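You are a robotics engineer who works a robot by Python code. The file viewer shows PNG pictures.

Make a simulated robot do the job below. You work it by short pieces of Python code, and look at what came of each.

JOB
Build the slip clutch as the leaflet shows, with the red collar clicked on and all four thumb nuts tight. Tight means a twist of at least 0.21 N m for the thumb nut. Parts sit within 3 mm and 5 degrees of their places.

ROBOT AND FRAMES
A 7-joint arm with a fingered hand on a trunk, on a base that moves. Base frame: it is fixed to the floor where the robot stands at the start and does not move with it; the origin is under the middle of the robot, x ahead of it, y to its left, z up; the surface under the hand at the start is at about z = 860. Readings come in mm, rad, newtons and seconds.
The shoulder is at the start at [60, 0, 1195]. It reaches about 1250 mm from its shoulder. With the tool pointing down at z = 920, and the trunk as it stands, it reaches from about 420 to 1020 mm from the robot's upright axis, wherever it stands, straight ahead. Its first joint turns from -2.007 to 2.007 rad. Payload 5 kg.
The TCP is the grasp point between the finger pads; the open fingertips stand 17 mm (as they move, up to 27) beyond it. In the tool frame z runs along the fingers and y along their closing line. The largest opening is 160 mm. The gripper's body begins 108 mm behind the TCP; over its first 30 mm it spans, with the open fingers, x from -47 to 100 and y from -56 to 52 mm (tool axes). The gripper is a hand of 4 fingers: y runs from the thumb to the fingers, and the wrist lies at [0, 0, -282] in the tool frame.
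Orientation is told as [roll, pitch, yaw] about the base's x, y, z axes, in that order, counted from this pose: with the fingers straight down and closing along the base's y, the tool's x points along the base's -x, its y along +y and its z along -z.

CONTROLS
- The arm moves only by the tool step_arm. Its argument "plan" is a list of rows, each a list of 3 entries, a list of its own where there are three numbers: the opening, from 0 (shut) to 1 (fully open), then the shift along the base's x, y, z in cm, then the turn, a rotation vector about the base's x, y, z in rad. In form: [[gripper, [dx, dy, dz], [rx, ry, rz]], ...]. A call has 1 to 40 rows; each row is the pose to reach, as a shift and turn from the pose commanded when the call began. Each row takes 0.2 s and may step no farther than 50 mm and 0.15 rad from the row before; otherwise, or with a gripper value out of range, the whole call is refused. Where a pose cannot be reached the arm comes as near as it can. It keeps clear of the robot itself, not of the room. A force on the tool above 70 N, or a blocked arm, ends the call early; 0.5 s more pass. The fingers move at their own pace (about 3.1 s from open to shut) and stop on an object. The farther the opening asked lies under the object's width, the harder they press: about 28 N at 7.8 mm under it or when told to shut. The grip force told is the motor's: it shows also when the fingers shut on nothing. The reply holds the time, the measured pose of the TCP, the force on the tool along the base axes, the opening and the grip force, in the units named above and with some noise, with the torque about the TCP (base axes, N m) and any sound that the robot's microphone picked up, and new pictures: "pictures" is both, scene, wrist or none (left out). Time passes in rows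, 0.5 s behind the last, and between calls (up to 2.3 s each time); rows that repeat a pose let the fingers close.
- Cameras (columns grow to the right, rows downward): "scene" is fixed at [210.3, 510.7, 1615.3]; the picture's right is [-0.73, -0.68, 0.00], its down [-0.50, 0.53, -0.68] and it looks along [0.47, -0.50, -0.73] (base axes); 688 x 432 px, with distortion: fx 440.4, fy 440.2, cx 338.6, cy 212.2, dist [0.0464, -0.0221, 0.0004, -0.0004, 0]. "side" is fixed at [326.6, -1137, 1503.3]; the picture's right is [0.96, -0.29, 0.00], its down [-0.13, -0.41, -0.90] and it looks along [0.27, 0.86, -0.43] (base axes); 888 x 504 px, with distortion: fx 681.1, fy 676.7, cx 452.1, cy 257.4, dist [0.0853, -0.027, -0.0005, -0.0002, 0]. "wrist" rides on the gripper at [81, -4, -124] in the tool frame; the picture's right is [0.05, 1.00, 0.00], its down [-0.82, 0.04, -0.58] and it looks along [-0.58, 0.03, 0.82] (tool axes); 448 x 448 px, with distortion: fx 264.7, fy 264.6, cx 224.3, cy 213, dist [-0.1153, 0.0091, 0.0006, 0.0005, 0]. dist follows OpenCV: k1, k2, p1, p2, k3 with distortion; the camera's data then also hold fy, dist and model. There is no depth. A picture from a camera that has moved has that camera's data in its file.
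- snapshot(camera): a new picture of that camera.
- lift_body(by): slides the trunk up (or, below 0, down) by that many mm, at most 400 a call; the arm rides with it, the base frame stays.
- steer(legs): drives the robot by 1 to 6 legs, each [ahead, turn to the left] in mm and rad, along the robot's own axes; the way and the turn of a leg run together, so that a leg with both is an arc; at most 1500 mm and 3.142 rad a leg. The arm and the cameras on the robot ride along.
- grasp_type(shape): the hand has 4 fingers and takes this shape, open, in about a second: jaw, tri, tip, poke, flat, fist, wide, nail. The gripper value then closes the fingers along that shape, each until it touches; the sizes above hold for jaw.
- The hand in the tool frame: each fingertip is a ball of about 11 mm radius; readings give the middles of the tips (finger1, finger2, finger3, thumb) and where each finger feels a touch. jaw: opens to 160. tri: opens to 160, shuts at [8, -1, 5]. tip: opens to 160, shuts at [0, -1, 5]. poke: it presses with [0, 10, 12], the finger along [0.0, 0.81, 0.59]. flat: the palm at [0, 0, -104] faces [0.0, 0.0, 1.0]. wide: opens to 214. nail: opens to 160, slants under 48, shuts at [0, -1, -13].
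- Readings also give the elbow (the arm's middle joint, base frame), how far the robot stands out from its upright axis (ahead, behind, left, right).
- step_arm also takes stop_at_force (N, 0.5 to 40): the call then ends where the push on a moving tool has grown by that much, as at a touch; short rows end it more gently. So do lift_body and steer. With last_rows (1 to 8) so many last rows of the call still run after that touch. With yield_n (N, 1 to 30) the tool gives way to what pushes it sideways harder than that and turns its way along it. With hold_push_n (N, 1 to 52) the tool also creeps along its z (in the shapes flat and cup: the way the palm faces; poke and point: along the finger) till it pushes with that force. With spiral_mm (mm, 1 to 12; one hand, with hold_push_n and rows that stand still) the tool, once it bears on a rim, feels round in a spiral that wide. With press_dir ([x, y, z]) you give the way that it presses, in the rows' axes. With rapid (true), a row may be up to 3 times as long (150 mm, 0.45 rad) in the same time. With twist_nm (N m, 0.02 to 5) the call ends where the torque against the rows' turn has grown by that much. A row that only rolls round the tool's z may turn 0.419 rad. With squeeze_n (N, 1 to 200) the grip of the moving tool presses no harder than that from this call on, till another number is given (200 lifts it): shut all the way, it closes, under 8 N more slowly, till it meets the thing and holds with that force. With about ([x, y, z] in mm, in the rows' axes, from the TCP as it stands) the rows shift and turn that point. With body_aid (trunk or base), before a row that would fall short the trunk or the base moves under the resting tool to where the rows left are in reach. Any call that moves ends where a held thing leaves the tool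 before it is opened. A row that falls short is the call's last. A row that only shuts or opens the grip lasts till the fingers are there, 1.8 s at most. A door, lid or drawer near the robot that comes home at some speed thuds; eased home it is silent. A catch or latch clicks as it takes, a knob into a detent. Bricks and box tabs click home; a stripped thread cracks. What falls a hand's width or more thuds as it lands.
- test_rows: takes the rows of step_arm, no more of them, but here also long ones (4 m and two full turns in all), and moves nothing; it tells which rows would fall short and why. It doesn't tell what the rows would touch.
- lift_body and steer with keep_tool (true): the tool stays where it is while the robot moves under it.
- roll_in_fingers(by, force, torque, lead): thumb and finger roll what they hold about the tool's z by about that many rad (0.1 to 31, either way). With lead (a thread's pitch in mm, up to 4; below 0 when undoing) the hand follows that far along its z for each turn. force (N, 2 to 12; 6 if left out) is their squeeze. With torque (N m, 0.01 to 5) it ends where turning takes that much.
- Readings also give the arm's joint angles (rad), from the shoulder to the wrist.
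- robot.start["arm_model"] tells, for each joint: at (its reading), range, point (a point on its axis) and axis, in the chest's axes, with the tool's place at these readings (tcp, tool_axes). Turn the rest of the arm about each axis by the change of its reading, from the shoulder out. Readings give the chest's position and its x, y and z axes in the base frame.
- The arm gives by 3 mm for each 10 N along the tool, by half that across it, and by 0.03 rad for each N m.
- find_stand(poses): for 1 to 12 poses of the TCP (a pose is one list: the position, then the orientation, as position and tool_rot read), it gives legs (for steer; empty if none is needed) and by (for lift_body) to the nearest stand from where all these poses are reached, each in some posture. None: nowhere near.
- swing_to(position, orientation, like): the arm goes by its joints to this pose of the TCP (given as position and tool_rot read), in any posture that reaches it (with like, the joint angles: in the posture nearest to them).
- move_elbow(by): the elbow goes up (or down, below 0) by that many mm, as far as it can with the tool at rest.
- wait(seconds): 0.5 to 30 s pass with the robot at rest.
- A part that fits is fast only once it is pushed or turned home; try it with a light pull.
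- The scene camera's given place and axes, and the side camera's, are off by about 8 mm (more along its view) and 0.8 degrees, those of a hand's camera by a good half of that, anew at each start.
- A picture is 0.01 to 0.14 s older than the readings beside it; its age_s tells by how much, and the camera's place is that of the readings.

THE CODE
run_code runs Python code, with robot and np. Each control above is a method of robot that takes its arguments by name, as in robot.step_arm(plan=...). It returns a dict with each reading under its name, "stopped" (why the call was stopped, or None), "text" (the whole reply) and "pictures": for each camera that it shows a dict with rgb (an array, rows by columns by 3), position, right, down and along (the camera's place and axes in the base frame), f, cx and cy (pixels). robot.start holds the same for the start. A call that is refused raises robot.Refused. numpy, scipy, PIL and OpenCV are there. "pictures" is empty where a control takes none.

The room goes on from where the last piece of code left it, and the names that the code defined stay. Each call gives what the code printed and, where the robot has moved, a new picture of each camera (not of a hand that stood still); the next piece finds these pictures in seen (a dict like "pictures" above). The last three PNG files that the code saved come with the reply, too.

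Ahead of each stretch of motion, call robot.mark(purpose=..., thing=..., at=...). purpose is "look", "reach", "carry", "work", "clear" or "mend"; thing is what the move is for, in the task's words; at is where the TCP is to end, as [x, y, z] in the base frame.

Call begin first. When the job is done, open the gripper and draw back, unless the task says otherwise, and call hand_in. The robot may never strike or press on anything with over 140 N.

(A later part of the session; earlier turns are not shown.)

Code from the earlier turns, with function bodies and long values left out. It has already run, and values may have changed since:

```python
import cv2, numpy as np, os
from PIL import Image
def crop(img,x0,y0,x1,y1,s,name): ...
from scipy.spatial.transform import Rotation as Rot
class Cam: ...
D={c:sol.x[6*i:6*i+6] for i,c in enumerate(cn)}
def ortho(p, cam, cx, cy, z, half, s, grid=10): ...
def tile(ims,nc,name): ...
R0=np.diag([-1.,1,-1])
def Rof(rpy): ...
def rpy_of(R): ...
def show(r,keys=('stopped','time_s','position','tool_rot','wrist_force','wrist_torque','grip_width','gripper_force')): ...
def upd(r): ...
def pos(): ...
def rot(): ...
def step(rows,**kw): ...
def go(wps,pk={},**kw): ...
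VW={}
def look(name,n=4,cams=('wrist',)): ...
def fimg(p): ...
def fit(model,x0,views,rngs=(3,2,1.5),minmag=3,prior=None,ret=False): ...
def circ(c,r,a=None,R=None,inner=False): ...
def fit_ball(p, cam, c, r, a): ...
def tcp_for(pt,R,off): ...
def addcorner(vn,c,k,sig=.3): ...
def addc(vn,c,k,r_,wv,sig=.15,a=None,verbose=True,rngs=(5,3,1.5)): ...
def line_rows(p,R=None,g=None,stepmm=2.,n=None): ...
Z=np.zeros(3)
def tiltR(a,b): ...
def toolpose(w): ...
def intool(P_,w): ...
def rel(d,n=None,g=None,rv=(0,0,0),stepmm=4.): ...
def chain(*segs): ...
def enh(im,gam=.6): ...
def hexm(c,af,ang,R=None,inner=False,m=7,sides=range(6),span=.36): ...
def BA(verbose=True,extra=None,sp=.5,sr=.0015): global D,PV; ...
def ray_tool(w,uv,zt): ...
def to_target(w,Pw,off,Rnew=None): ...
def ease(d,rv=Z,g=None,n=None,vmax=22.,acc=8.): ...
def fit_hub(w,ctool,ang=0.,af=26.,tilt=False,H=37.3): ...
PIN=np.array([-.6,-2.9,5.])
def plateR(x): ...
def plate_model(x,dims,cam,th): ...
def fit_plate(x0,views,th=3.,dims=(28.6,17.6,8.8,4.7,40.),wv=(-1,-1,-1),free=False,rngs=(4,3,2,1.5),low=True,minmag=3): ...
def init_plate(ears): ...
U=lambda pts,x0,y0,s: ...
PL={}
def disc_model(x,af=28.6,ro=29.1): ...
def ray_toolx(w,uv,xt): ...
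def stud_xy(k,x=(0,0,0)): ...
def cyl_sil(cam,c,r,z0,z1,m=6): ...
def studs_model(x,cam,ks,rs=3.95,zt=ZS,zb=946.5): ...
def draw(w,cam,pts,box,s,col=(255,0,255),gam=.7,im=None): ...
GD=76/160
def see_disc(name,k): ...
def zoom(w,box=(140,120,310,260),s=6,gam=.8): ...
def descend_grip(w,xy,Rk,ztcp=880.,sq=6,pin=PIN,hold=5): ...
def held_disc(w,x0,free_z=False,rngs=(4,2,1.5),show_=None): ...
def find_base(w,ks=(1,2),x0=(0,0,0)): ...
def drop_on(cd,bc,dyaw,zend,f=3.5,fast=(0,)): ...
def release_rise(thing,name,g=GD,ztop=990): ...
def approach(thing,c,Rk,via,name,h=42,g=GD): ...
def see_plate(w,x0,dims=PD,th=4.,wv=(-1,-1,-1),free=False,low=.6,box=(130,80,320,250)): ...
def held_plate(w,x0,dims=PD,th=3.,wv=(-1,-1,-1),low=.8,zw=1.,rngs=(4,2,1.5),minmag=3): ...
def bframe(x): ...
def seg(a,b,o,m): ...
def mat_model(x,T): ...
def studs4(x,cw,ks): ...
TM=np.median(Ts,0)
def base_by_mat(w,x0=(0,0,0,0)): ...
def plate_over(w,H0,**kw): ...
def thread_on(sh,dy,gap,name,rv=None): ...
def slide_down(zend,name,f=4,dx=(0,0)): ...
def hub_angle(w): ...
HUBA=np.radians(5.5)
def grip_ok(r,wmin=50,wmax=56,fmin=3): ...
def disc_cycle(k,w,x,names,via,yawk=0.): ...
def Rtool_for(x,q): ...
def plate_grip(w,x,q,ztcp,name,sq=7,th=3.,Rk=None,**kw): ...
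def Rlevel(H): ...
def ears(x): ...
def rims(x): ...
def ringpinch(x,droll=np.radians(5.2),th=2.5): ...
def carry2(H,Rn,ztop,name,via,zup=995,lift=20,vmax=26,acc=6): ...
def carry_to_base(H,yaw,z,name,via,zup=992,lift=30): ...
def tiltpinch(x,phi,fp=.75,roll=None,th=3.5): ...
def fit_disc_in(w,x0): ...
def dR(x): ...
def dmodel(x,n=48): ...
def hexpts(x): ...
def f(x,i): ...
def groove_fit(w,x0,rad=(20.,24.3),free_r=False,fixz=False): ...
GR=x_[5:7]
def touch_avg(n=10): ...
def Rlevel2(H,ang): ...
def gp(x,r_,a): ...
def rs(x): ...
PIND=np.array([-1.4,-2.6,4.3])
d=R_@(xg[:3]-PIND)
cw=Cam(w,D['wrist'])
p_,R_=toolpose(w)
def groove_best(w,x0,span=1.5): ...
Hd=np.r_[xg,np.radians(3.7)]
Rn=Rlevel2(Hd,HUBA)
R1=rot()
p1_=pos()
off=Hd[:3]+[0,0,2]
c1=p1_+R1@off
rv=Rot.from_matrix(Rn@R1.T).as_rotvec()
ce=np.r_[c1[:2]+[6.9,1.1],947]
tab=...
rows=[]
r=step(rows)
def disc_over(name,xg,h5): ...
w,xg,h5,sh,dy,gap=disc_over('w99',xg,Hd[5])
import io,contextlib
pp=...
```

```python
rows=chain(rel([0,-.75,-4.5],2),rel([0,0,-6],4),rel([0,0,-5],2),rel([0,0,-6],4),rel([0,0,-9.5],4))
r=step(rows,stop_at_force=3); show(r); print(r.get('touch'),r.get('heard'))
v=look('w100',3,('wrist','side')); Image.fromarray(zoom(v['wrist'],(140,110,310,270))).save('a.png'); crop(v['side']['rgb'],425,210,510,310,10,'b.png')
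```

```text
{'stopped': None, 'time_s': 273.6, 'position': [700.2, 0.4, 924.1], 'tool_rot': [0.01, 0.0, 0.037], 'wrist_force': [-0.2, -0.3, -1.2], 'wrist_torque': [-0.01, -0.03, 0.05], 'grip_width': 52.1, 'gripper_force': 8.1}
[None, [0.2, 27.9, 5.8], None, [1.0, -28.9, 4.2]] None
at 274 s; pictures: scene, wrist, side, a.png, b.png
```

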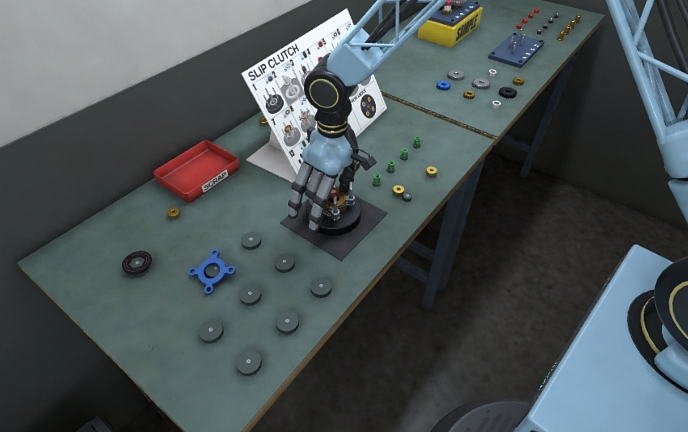

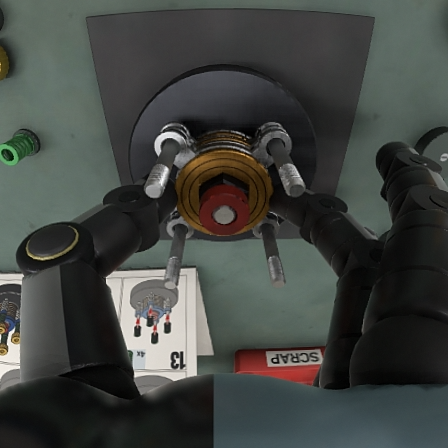

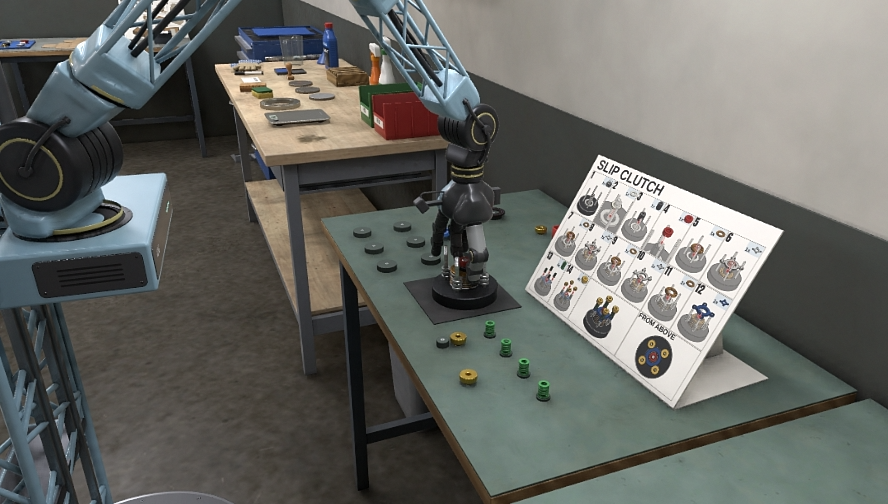

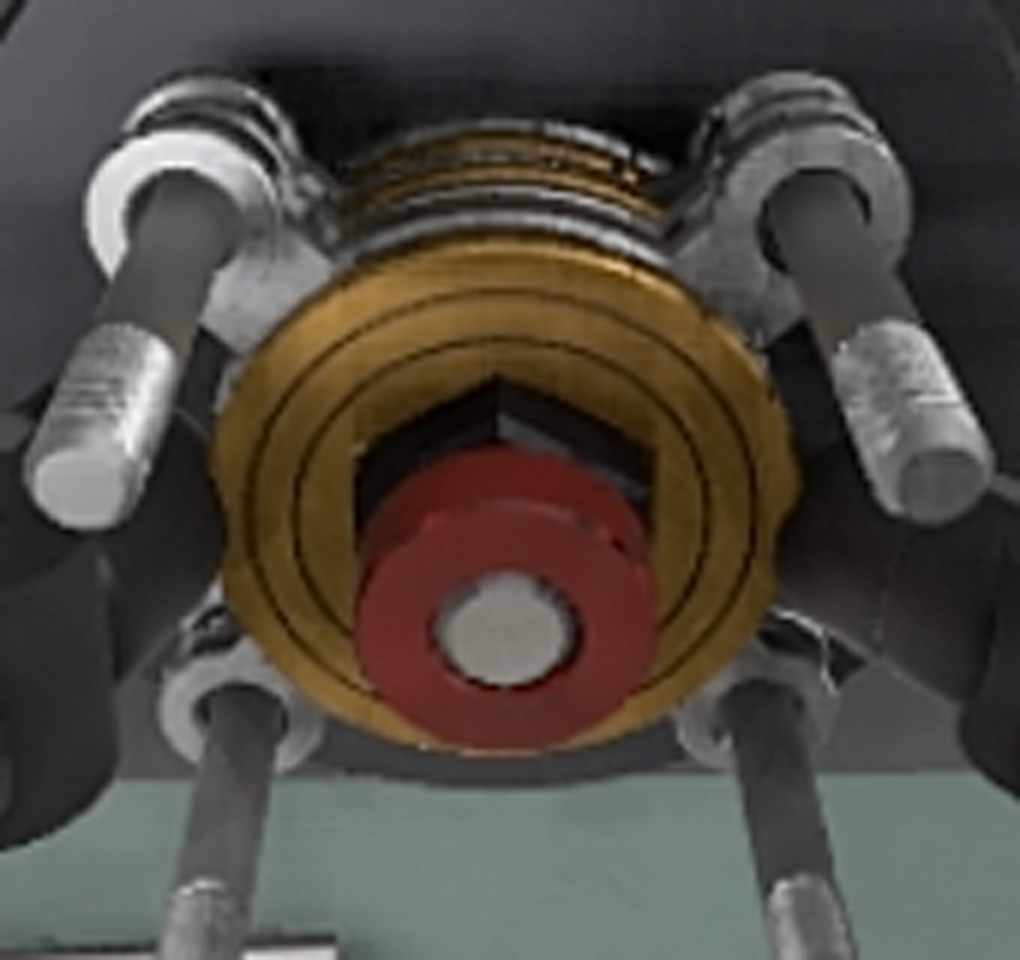

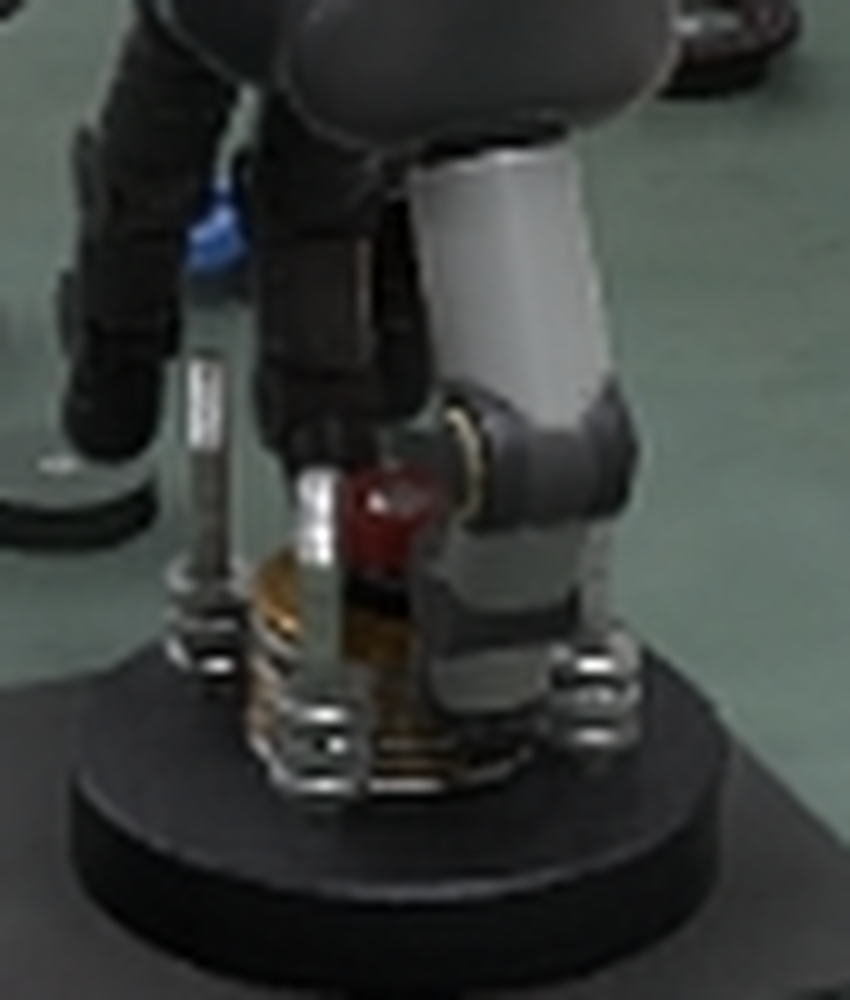

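```python
w=release_rise('friction disc','w101')
BD=(28.8,16.9,9.2,4.6,40.)
ims=[]
for nm in ['w66','w77','w79','w80']:
    ww=VW[nm]['wrist']; cw=Cam(ww,D['wrist']); uv=cw.proj(PL['pb'][None,:3])[0]
    xx=see_plate(ww,PL['pb'],dims=BD,th=6.5,wv=(1,0,-1),low=.9,box=(int(uv[0]-60),int(uv[1]-42),int(uv[0]+60),int(uv[1]+42))); ims.append(np.array(Image.open('a.png')))
tile(ims,2,'a.png')
ww=VW['w86']['wrist']; Image.fromarray(zoom(ww,(170,0,340,100),6)).save('c.png')
```

```text
{'stopped': None, 'time_s': 276.2, 'position': [700.7, -0.9, 988.4], 'tool_rot': [0.01, -0.002, 0.037], 'wrist_force': [-0.5, 0.1, 0.4], 'wrist_torque': [0.0, -0.04, 0.0], 'grip_width': 74.6, 'gripper_force': 0.0}
None
plate [766.37 291.18 878.  ] [-13.26  -6.16  -2.62] [] 0.29 123
plate [768.73 293.23 878.42] [-12.18  -5.72  -3.69] [] 0.26 86
plate [767.71 295.46 878.56] [-12.37  -5.4   -2.66] [] 0.25 120
plate [768.41 293.83 879.12] [-12.62  -5.22  -2.95] [] 0.34 115
at 276 s; pictures: scene, wrist, side, b.png, a.png, c.png
```

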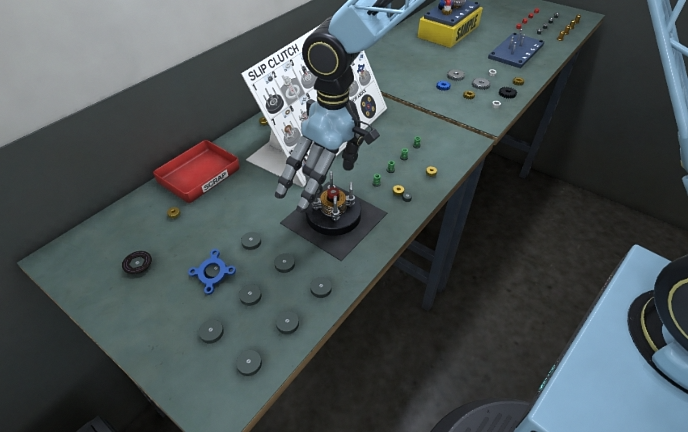

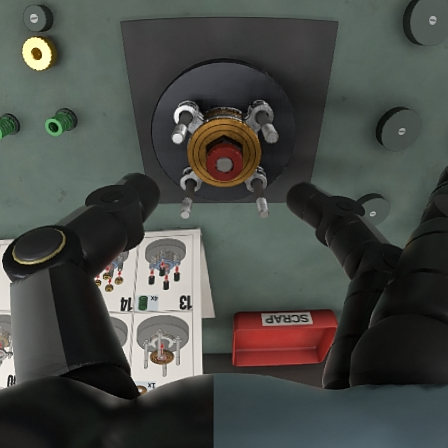

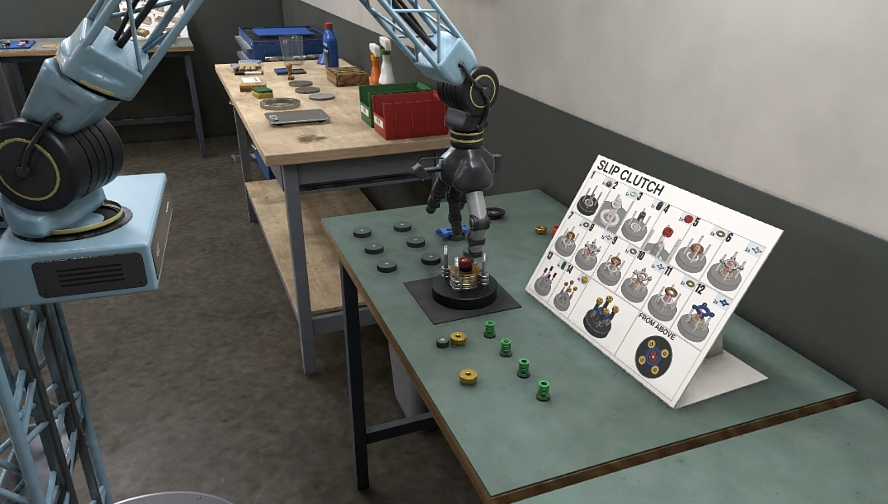

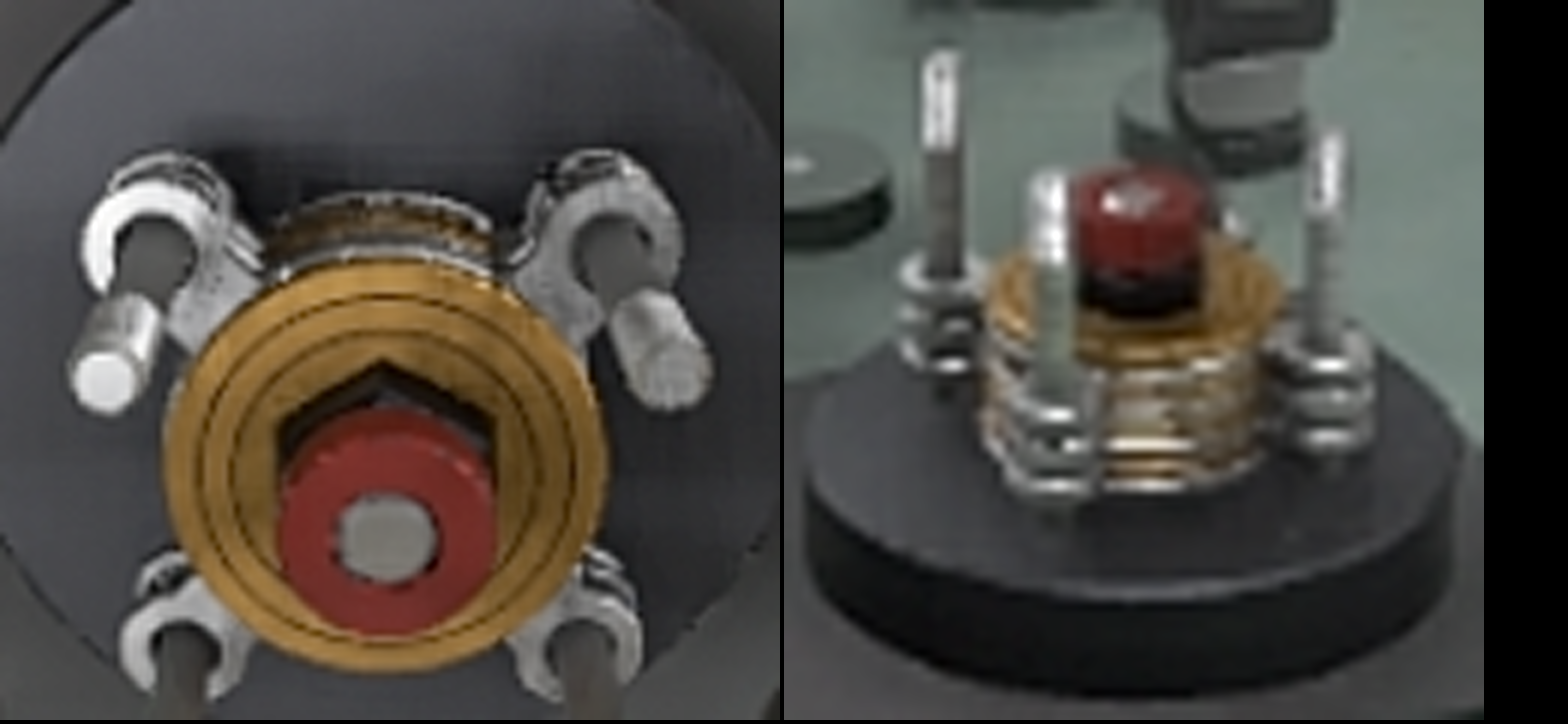

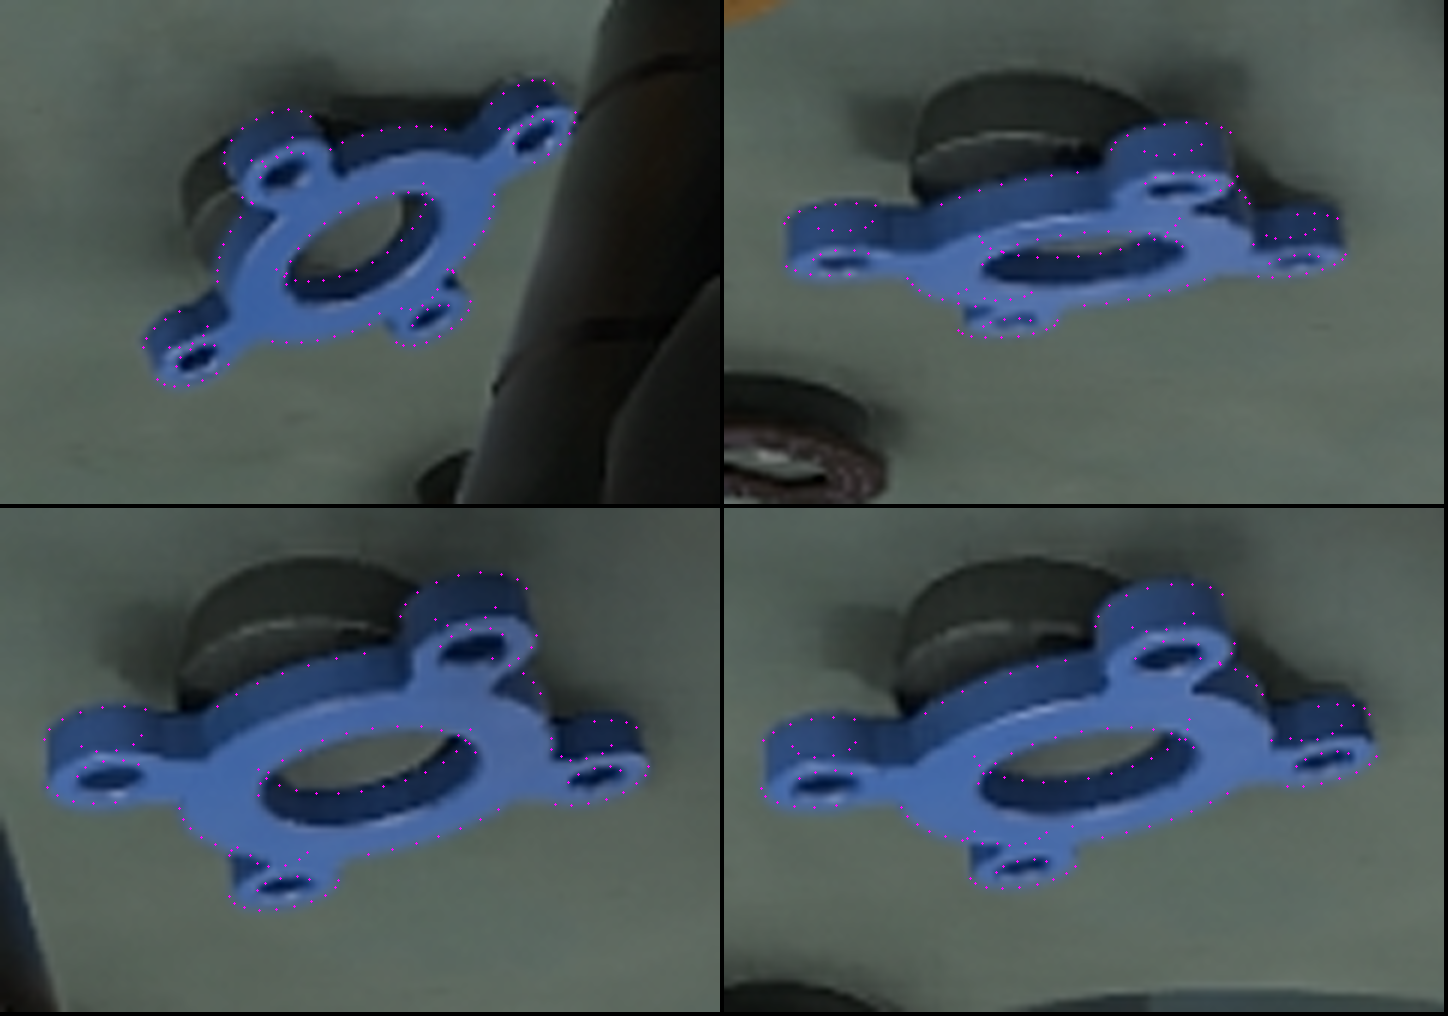

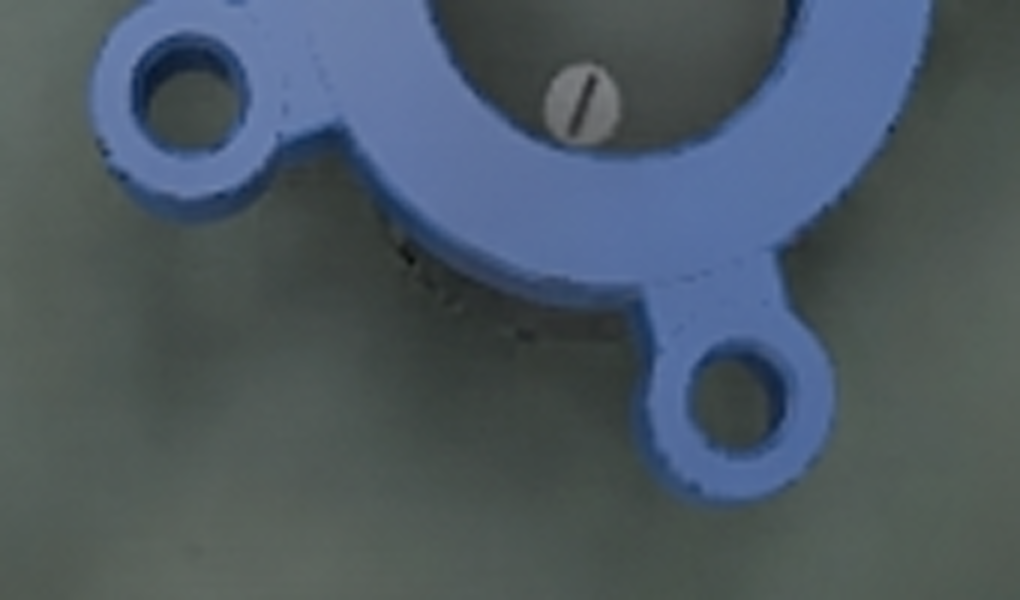

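```python
print(TM)
far=[]
for nm in ['w65','w70','w85','w101']:
    ww=VW[nm]['wrist']; cw=Cam(ww,D['wrist']); xb=base_by_mat(ww); Rq,cq=bframe(xb)
    def f(x,i):
        P_,T_,O_=seg([x[0]-x[1]*70,-70,862.],[x[0]+x[1]*70,70,862.],[1,0,0],40); return P_@Rq.T+cq,T_@Rq.T,O_@Rq.T,(-1,2,-.5)
    x_,e,n=fit(f,[-TM[0],0],[(fimg(ww),cw)],(4,2,1.5),minmag=1.5); print(x_,e,n); far.append(x_)
far=np.mean(far,0)
ww=VW['w86']['wrist']; print('rest',Cam(ww,D['wrist']).onz(np.array([170+582/6-.5,104/6-.5]),872))
xb_=np.r_[767.3,292.5,878.7,np.radians([-12.7,-5.5,-3])]
Rk,M=tiltpinch(xb_,0.,fp=1.,roll=None,th=7.); print(rpy_of(Rk),M)
tc=tcp_for(M+[0,0,1],Rk,PIN); print(tc)
for nm,o in dict(f=(0,36,5.8),t=(0,-41,4.2),s1=(30,123,-15),s2=(-30,123,-15),s1b=(30,96,4),s2b=(-30,96,4),cam=(100,-4,-108)).items(): print(nm,(tc+Rk@np.array(o)).round(1))
```

```text
[-96.31  -0.   -84.86   0.    95.45   0.  ]
mat [-0.74 -0.13 -1.12] -0.07 0.08 80
[96.17  0.05] 0.27454887662204486 4
mat [ 0.08 -0.35  0.1 ] -0.03 0.11 80
[96.   -0.01] 0.5360736195072178 6
mat [0.29 0.45 0.82] -0.05 0.09 80
[96.19 -0.  ] 0.21878272501823715 4
mat [-0.26  0.07  0.85] -0.12 0.1 80
[96.65 -0.01] 0.29427256105112914 5
rest [766.69 280.45 872.  ]
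yaw -92.33344846769481 tilt in hand axes [  6.01 -12.47   0.  ]
[ 0.11 -0.22 -1.62] [767.63 291.73 875.3 ]
[770.07 293.33 881.33]
f [806.4 291.  879.4]
t [729.7 293.6 873. ]
s1 [892.5 322.3 902.2]
s2 [889.4 263.8 915.1]
s1b [867.4 318.9 881. ]
s2b [864.4 260.4 893.9]
cam [760.9 414.7 964.2]
at 276 s; pictures: none, as the robot has not moved
```

```python
far=[]
ww=VW['w101']['wrist']; cw=Cam(ww,D['wrist']); xb=base_by_mat(ww); Rq,cq=bframe(xb)
for uv in ([165,204],[225,203],[285,202]): print(Rq.T@(cw.onz(np.array(uv,float),862+xb[3])-cq))
u0=(Rq.T@(cw.onz(np.array([225,203.]),862+xb[3])-cq))[0]
for nm in ['w65','w70','w85','w101']:
    ww=VW[nm]['wrist']; cw=Cam(ww,D['wrist']); xb=base_by_mat(ww); Rq,cq=bframe(xb)
    def f(x,i):
        P_,T_,O_=seg([x[0]-x[1]*70,-70,862.],[x[0]+x[1]*70,70,862.],[1,0,0],40); return P_@Rq.T+cq,T_@Rq.T,O_@Rq.T,(-1,2,-.5)
    x_,e,n=fit(f,[u0,0],[(fimg(ww),cw)],(4,2,1.5),minmag=1.5); print(x_,x_[1]*1000,e,n); far.append(x_)
far=np.mean(far,0)
Image.fromarray(enh(ortho(ww,cw,701.7,-2.4,862,125,4,10),.7)).save('a.png')
```

```text
mat [-0.26  0.07  0.85] -0.12 0.1 80
[ 85.3  -67.06 862.  ]
[ 84.33   1.98 862.  ]
[ 83.17  70.98 862.  ]
mat [-0.74 -0.13 -1.12] -0.07 0.08 80
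[84.37 -0.02] -23.84211086481893 0.09186736750016498 11
mat [ 0.08 -0.35  0.1 ] -0.03 0.11 80
[84.01 -0.01] -6.018442195896973 0.12537553184525688 35
mat [0.29 0.45 0.82] -0.05 0.09 80
[83.94 -0.01] -7.10942791287035 0.09922714921856964 37
mat [-0.26  0.07  0.85] -0.12 0.1 80
[83.8 -0. ] -1.2205829067258909 0.0732024149713261 36
at 276 s; pictures: a.png
```

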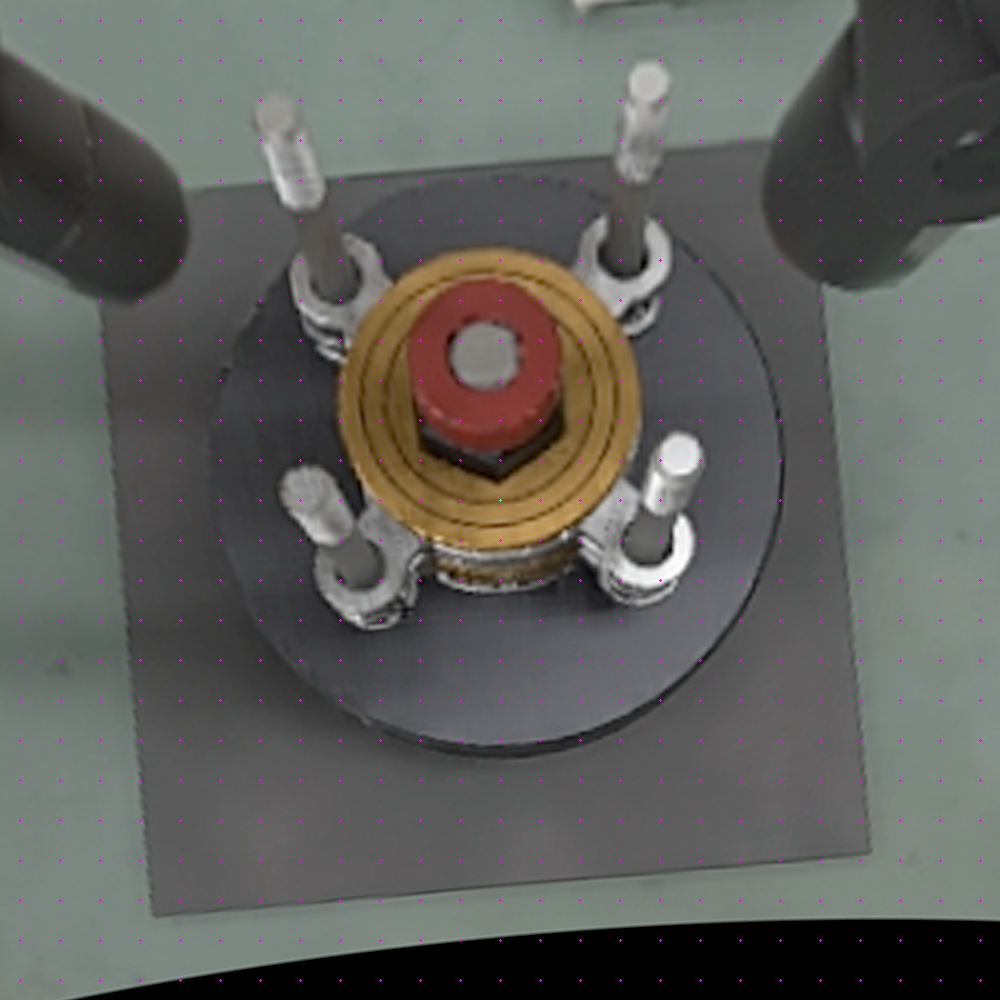

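```python
Rk,M=tiltpinch(xb_,np.radians(4),fp=.85,roll=np.radians(4.5),th=7.); print(rpy_of(Rk),M)
tc=tcp_for(M+[0,0,1],Rk,PIN); hov=tc-Rk[:,2]*34
robot.mark(purpose='reach',thing='blue plate',at=list(tc))
r=go([([735,140,995],Rof([0,0,-.7]),GD),(hov+[-3,-12,35],Rk,GD),(hov,Rk,GD)],pk=dict(blend=45,vmax=40)); r=upd(robot.wait(seconds=.5)); show(r)
w=look('w102',5,('wrist',))['wrist']
xB=see_plate(w,xb_,dims=BD,th=7,wv=(1,0,-1),low=.9,box=(140,90,310,250))
xB2=see_plate(w,xB,dims=BD,th=7,wv=(1,0,-1),low=.9,free=True,box=(140,90,310,250))
```

```text
yaw -88.41116380165684 tilt in hand axes [  5.15 -12.85   0.  ]
[ 0.08 -0.19 -1.55] [767.63 291.73 875.3 ]
{'stopped': None, 'time_s': 280.3, 'position': [766.3, 301.9, 914.1], 'tool_rot': [0.078, -0.189, -1.548], 'wrist_force': [0.0, 0.1, 0.4], 'wrist_torque': [0.04, -0.02, 0.0], 'grip_width': 74.7, 'gripper_force': 0.1}
plate [762.44 291.79 877.98] [-13.67  -4.92  -2.72] [] 0.2 123
plate [  2398.64 -13714.   -17360.64] [-13.97  -5.09  -2.62] [3683.78 2122.21 1145.67  542.94 5064.03] 0.15 139
at 280 s; pictures: scene, wrist, side, a.png
```

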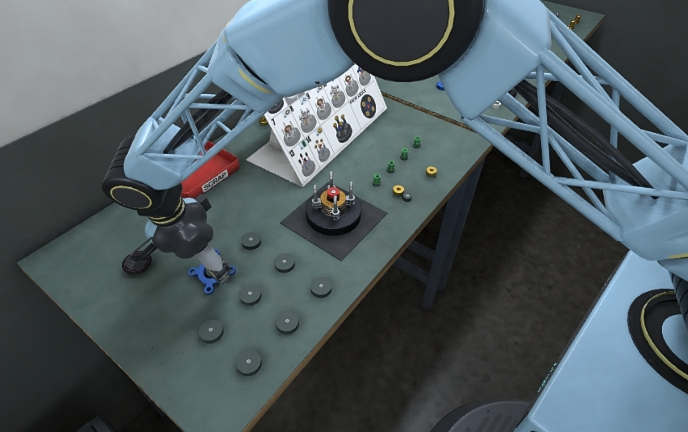

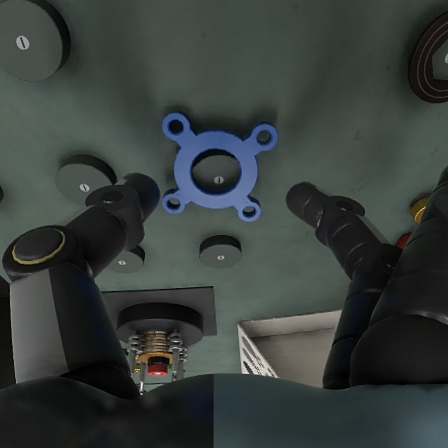

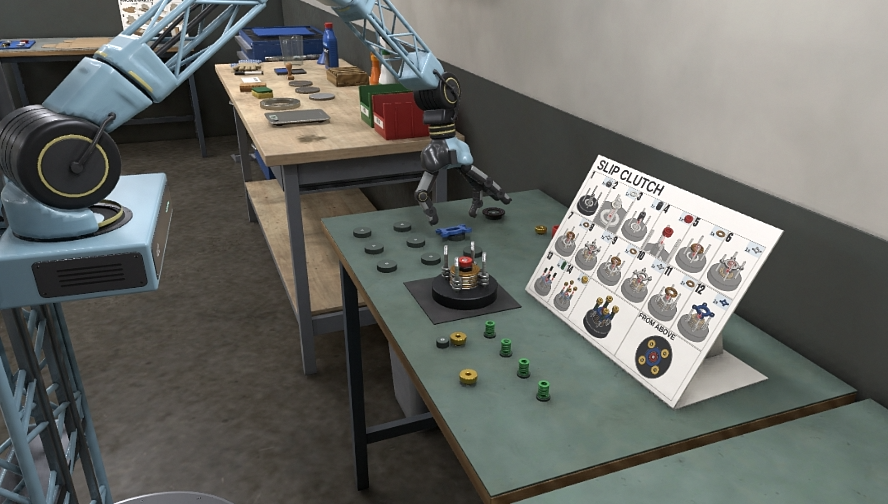

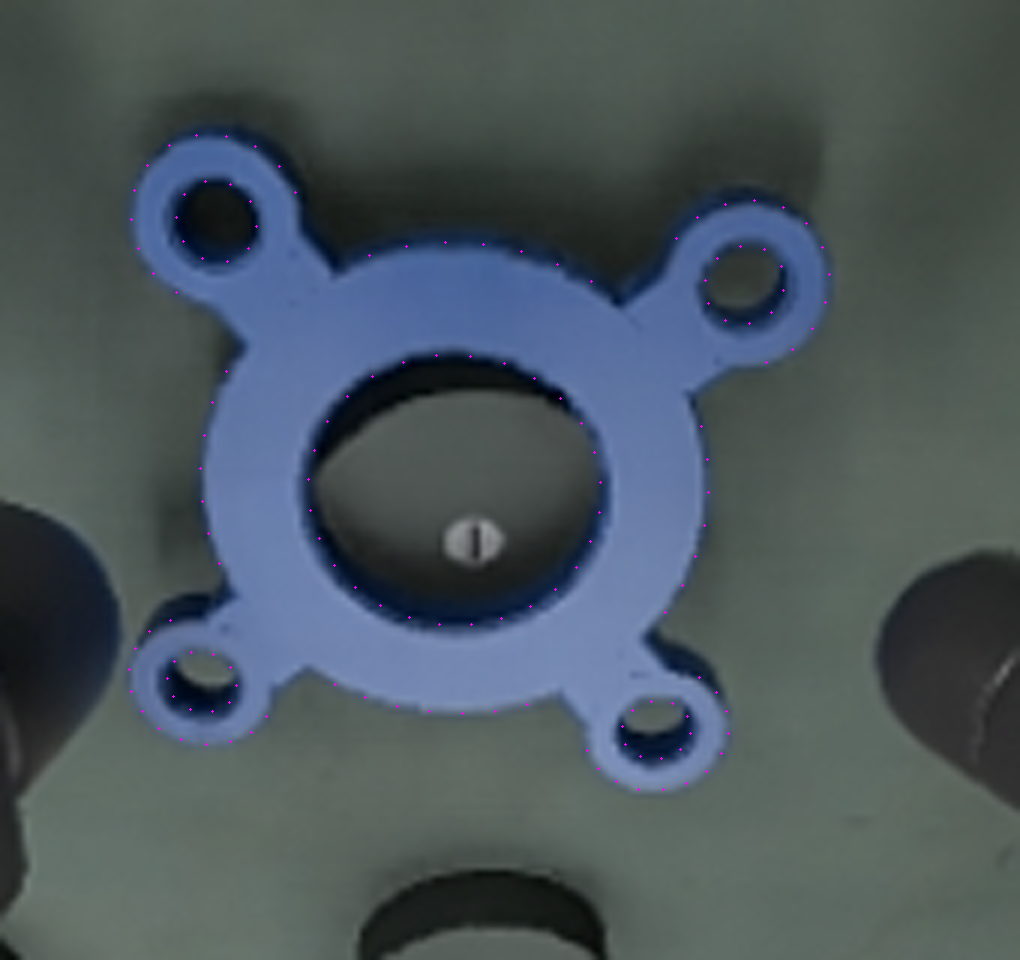

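```python
BD=(28.9,17.2,8.9,4.75,40.)
xB=see_plate(w,xB,dims=BD,th=7,wv=(0,0,-1),low=0,box=(140,90,310,250))
Image.open('a.png').save('c.png')
Rk,M=tiltpinch(xB,np.radians(4),fp=.85,roll=np.radians(4.5),th=7.)
PINB=np.array([-1.0,-2.6,5.0])
p_,R_=toolpose(w); d,rv=to_target(w,M,PINB,Rk); print(M,d,p_,pos())
k=(880.2-pos()[2]-d[2])/Rk[2,2]; d=d+Rk[:,2]*k; print(k,d)
dz=Rk[:,2]
rows=chain(ease(d-5*dz,rv,g=72/160,acc=6,vmax=9),rel(5*dz,4,g=72/160))
r=step(rows,stop_at_force=3); show(r); print(r['fingertips'],r.get('touch'))
v=look('w103',4,('wrist',)); w=v['wrist']
xB4=see_plate(w,xB,dims=BD,th=7,wv=(0,0,-1),low=0,box=(140,110,310,270)); Rp=plateR(xB4)
ph=np.radians(4)
for s in (-1,0,1): print('rim top',s,intool(xB4[:3]+s*28.9*Rp@np.array([np.cos(ph),np.sin(ph),0]),w))
```

```text
plate [762.28 291.57 877.6 ] [-14.1   -5.16  -2.69] [] 0.23 141
yaw -88.09112552771225 tilt in hand axes [  4.68 -14.26   0.  ]
[762.59 290.71 874.22] [ -2.49  -7.19 -34.74] [767.23 300.03 913.83] [766.3 301.9 914.1]
-0.866624599681643 [ -2.56  -7.01 -33.9 ]
{'stopped': "stopped in row 8: the force on the tool changed by as much as was asked; the commanded pose now lies on the row's line, as far along as the tool got", 'time_s': 283.0, 'position': [765.2, 294.8, 883.2], 'tool_rot': [0.084, -0.213, -1.552], 'wrist_force': [-0.4, 0.5, 1.3], 'wrist_torque': [0.03, 0.07, 0.03], 'grip_width': 72.1, 'gripper_force': 0.1}
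[[29.6, 125.3, -15.1], [0.0, 45.7, 6.0], [-29.8, 124.2, -14.7], [0.1, -48.5, 3.8]] [None, None, None, [8.3, -55.1, 17.2]]
plate [763.58 292.18 877.25] [-14.02  -5.31  -2.64] [] 0.29 132
rim top -1 [ -0.39 -31.56   5.18]
rim top 0 [-0.43 -2.66  5.1 ]
rim top 1 [-0.47 26.24  5.02]
at 283 s; pictures: scene, wrist, side, c.png, a.png
```

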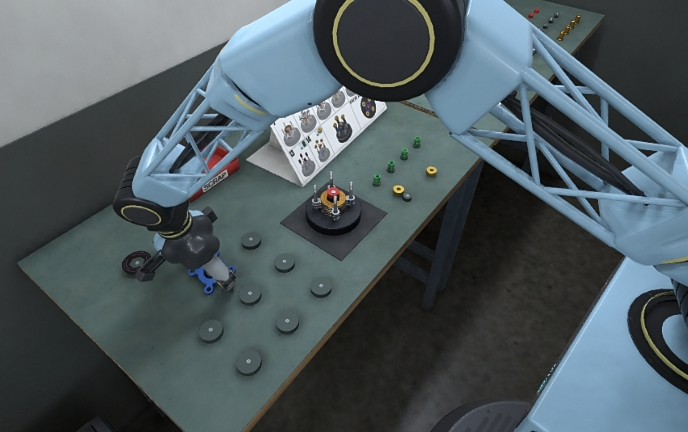

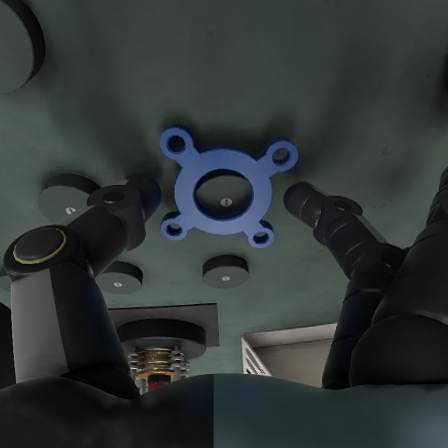

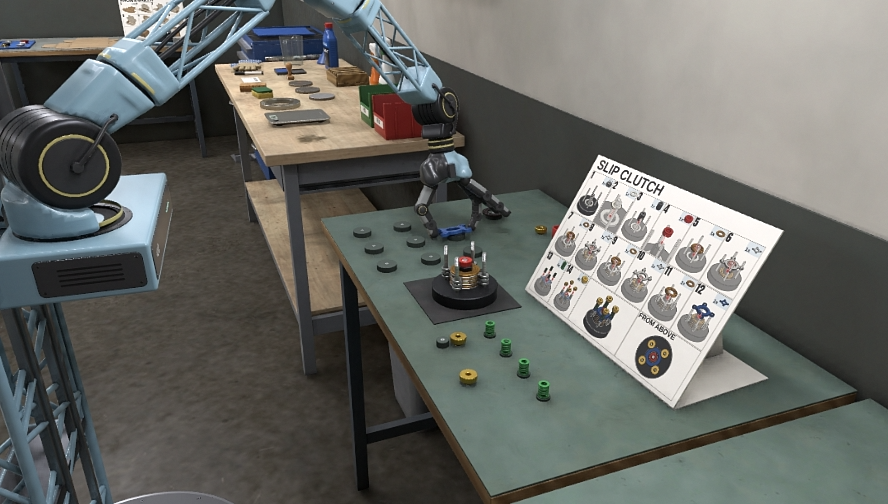

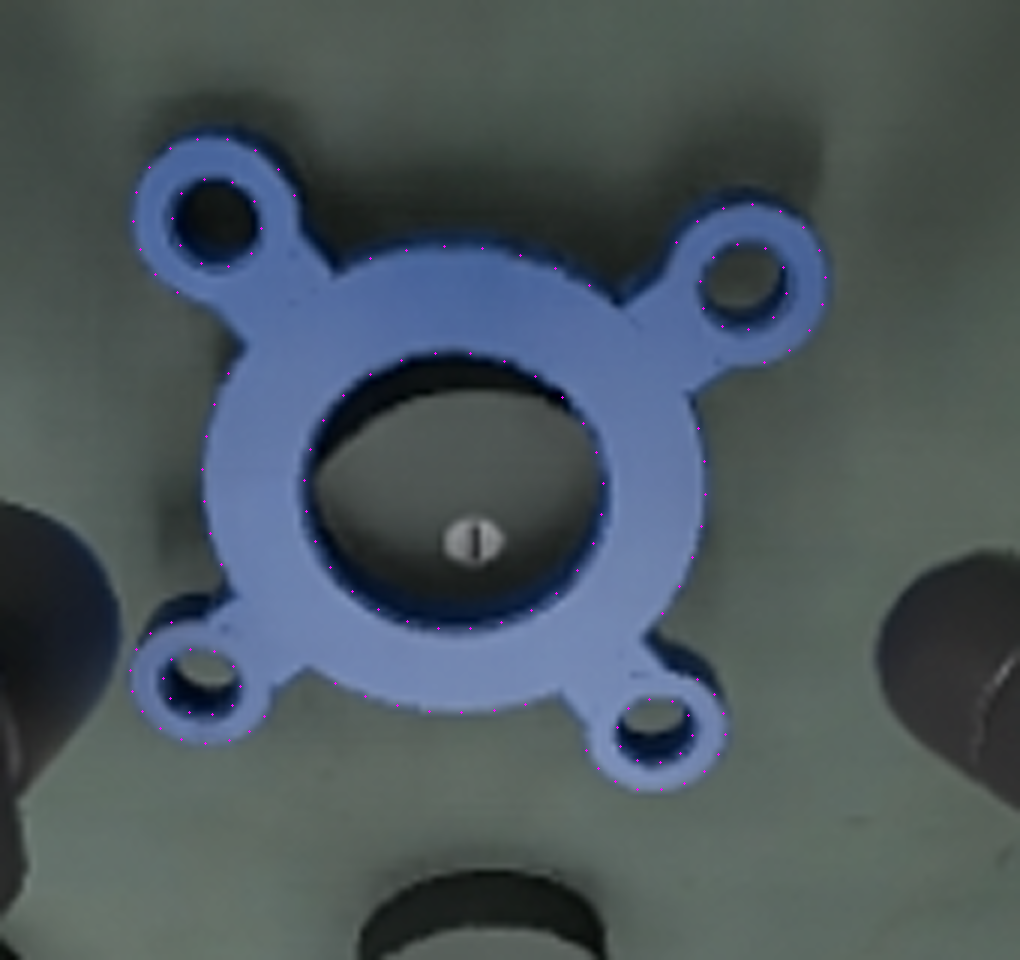

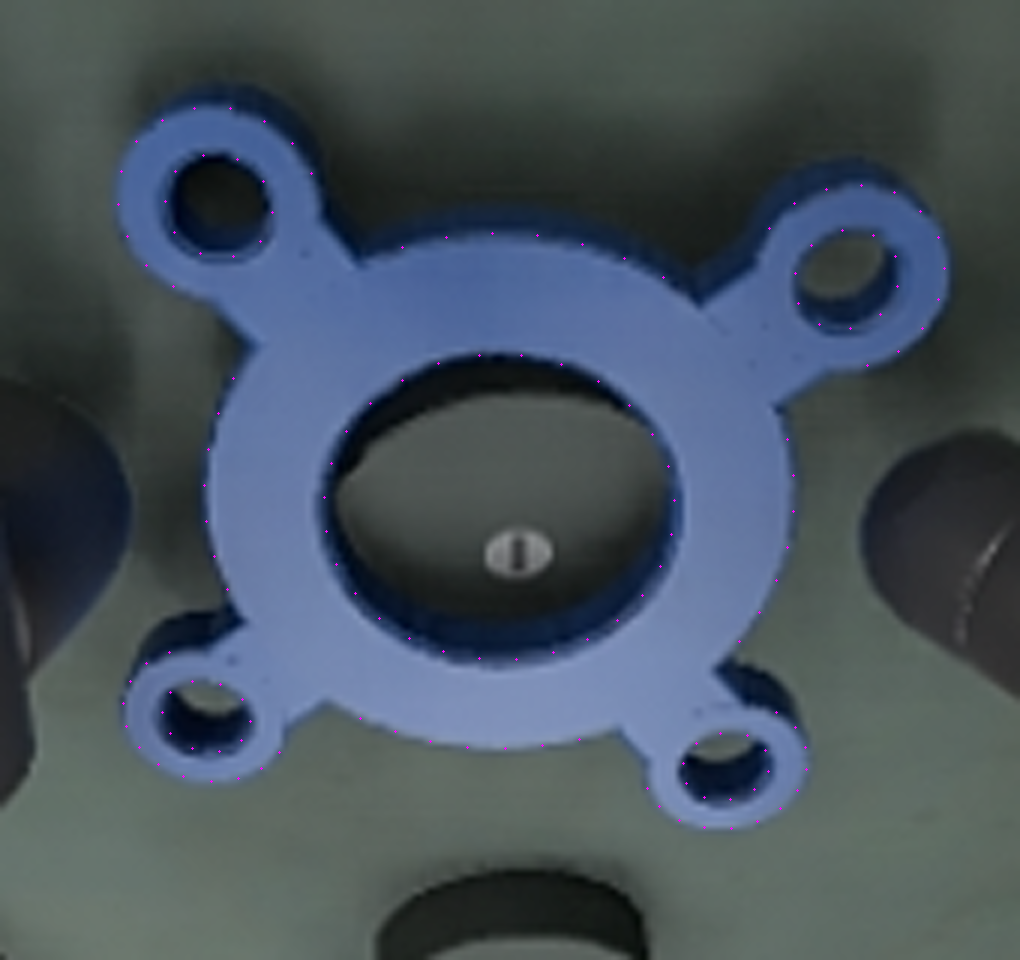

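```python
p_,R_=toolpose(w); Rn=Rof([np.radians(2.5),np.radians(-3.5),rpy_of(R_)[2]])
zt=(p_+R_@np.array([8.3,-55.1,17.2]))[2]
Mid=xB4[:3]-plateR(xB4)[:,2]*2.0
d,rv=to_target(w,Mid,PINB,Rn)
low=min((p_+d+Rn@np.array(o))[2] for o in ([8.3,-51,17.2],[6,43,19.2])); d[2]+=zt-low+.1; print(d,rv,zt,low)
rows=[[66/160,d*.45/10,rv*.55],[62/160,d/10,rv],[62/160,d/10,rv]]+[[0,d/10,rv]]*4
r=step(rows,squeeze_n=9); show(r); print(r['fingertips'],r.get('touch'),r.get('heard'))
w=look('w104',4,('wrist',))['wrist']; p_,R_=toolpose(w)
Rrel=(R_@R0).T@plateR(xB4)@Rot.from_rotvec([0,0,-np.pi/2]).as_matrix()
def splitR(R):
    n=R[:,2]; ax=np.cross([0,0,1],n); t=ax/max(np.linalg.norm(ax),1e-9)*np.arccos(np.clip(n[2],-1,1)); Q=Rot.from_rotvec(t).as_matrix().T@R
    return np.r_[t[:2],np.arctan2(Q[1,0],Q[0,0])]
e_=splitR(Rrel); print(np.degrees(e_))
KB=dict(dims=BD,th=7,wv=(0,0,-1),low=0)
H0,Rp,cp,pts=held_plate(w,np.r_[intool(xB4[:3],w),e_],zw=.05,rngs=(6,4,2,1.5),**KB)
Image.fromarray(draw(w,Cam(w,D['wrist']),pts,np.array([140,110,310,270]),6)).save('a.png')
```

```text
[ 0.35 -0.71 -3.09] [ 0.15  0.04 -0.01] 859.2685380742374 860.4753133917122
{'stopped': None, 'time_s': 285.8, 'position': [764.4, 293.6, 880.4], 'tool_rot': [0.041, -0.064, -1.554], 'wrist_force': [-0.5, -0.4, 0.2], 'wrist_torque': [0.01, -0.01, 0.0], 'grip_width': 52.8, 'gripper_force': 9.0}
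[[30.0, 104.0, -0.1], [-0.4, 37.5, 6.5], [-30.5, 98.9, 2.6], [0.2, -39.5, 4.1]] [None, [-0.1, 29.3, 6.3], None, [0.2, -29.4, 3.8]] None
[  2.75 -10.58  -3.54]
held [ 1.43 -2.32  2.08] [  2.16 -10.18  -2.82] 0.28 137
at 286 s; pictures: scene, wrist, side, a.png
```

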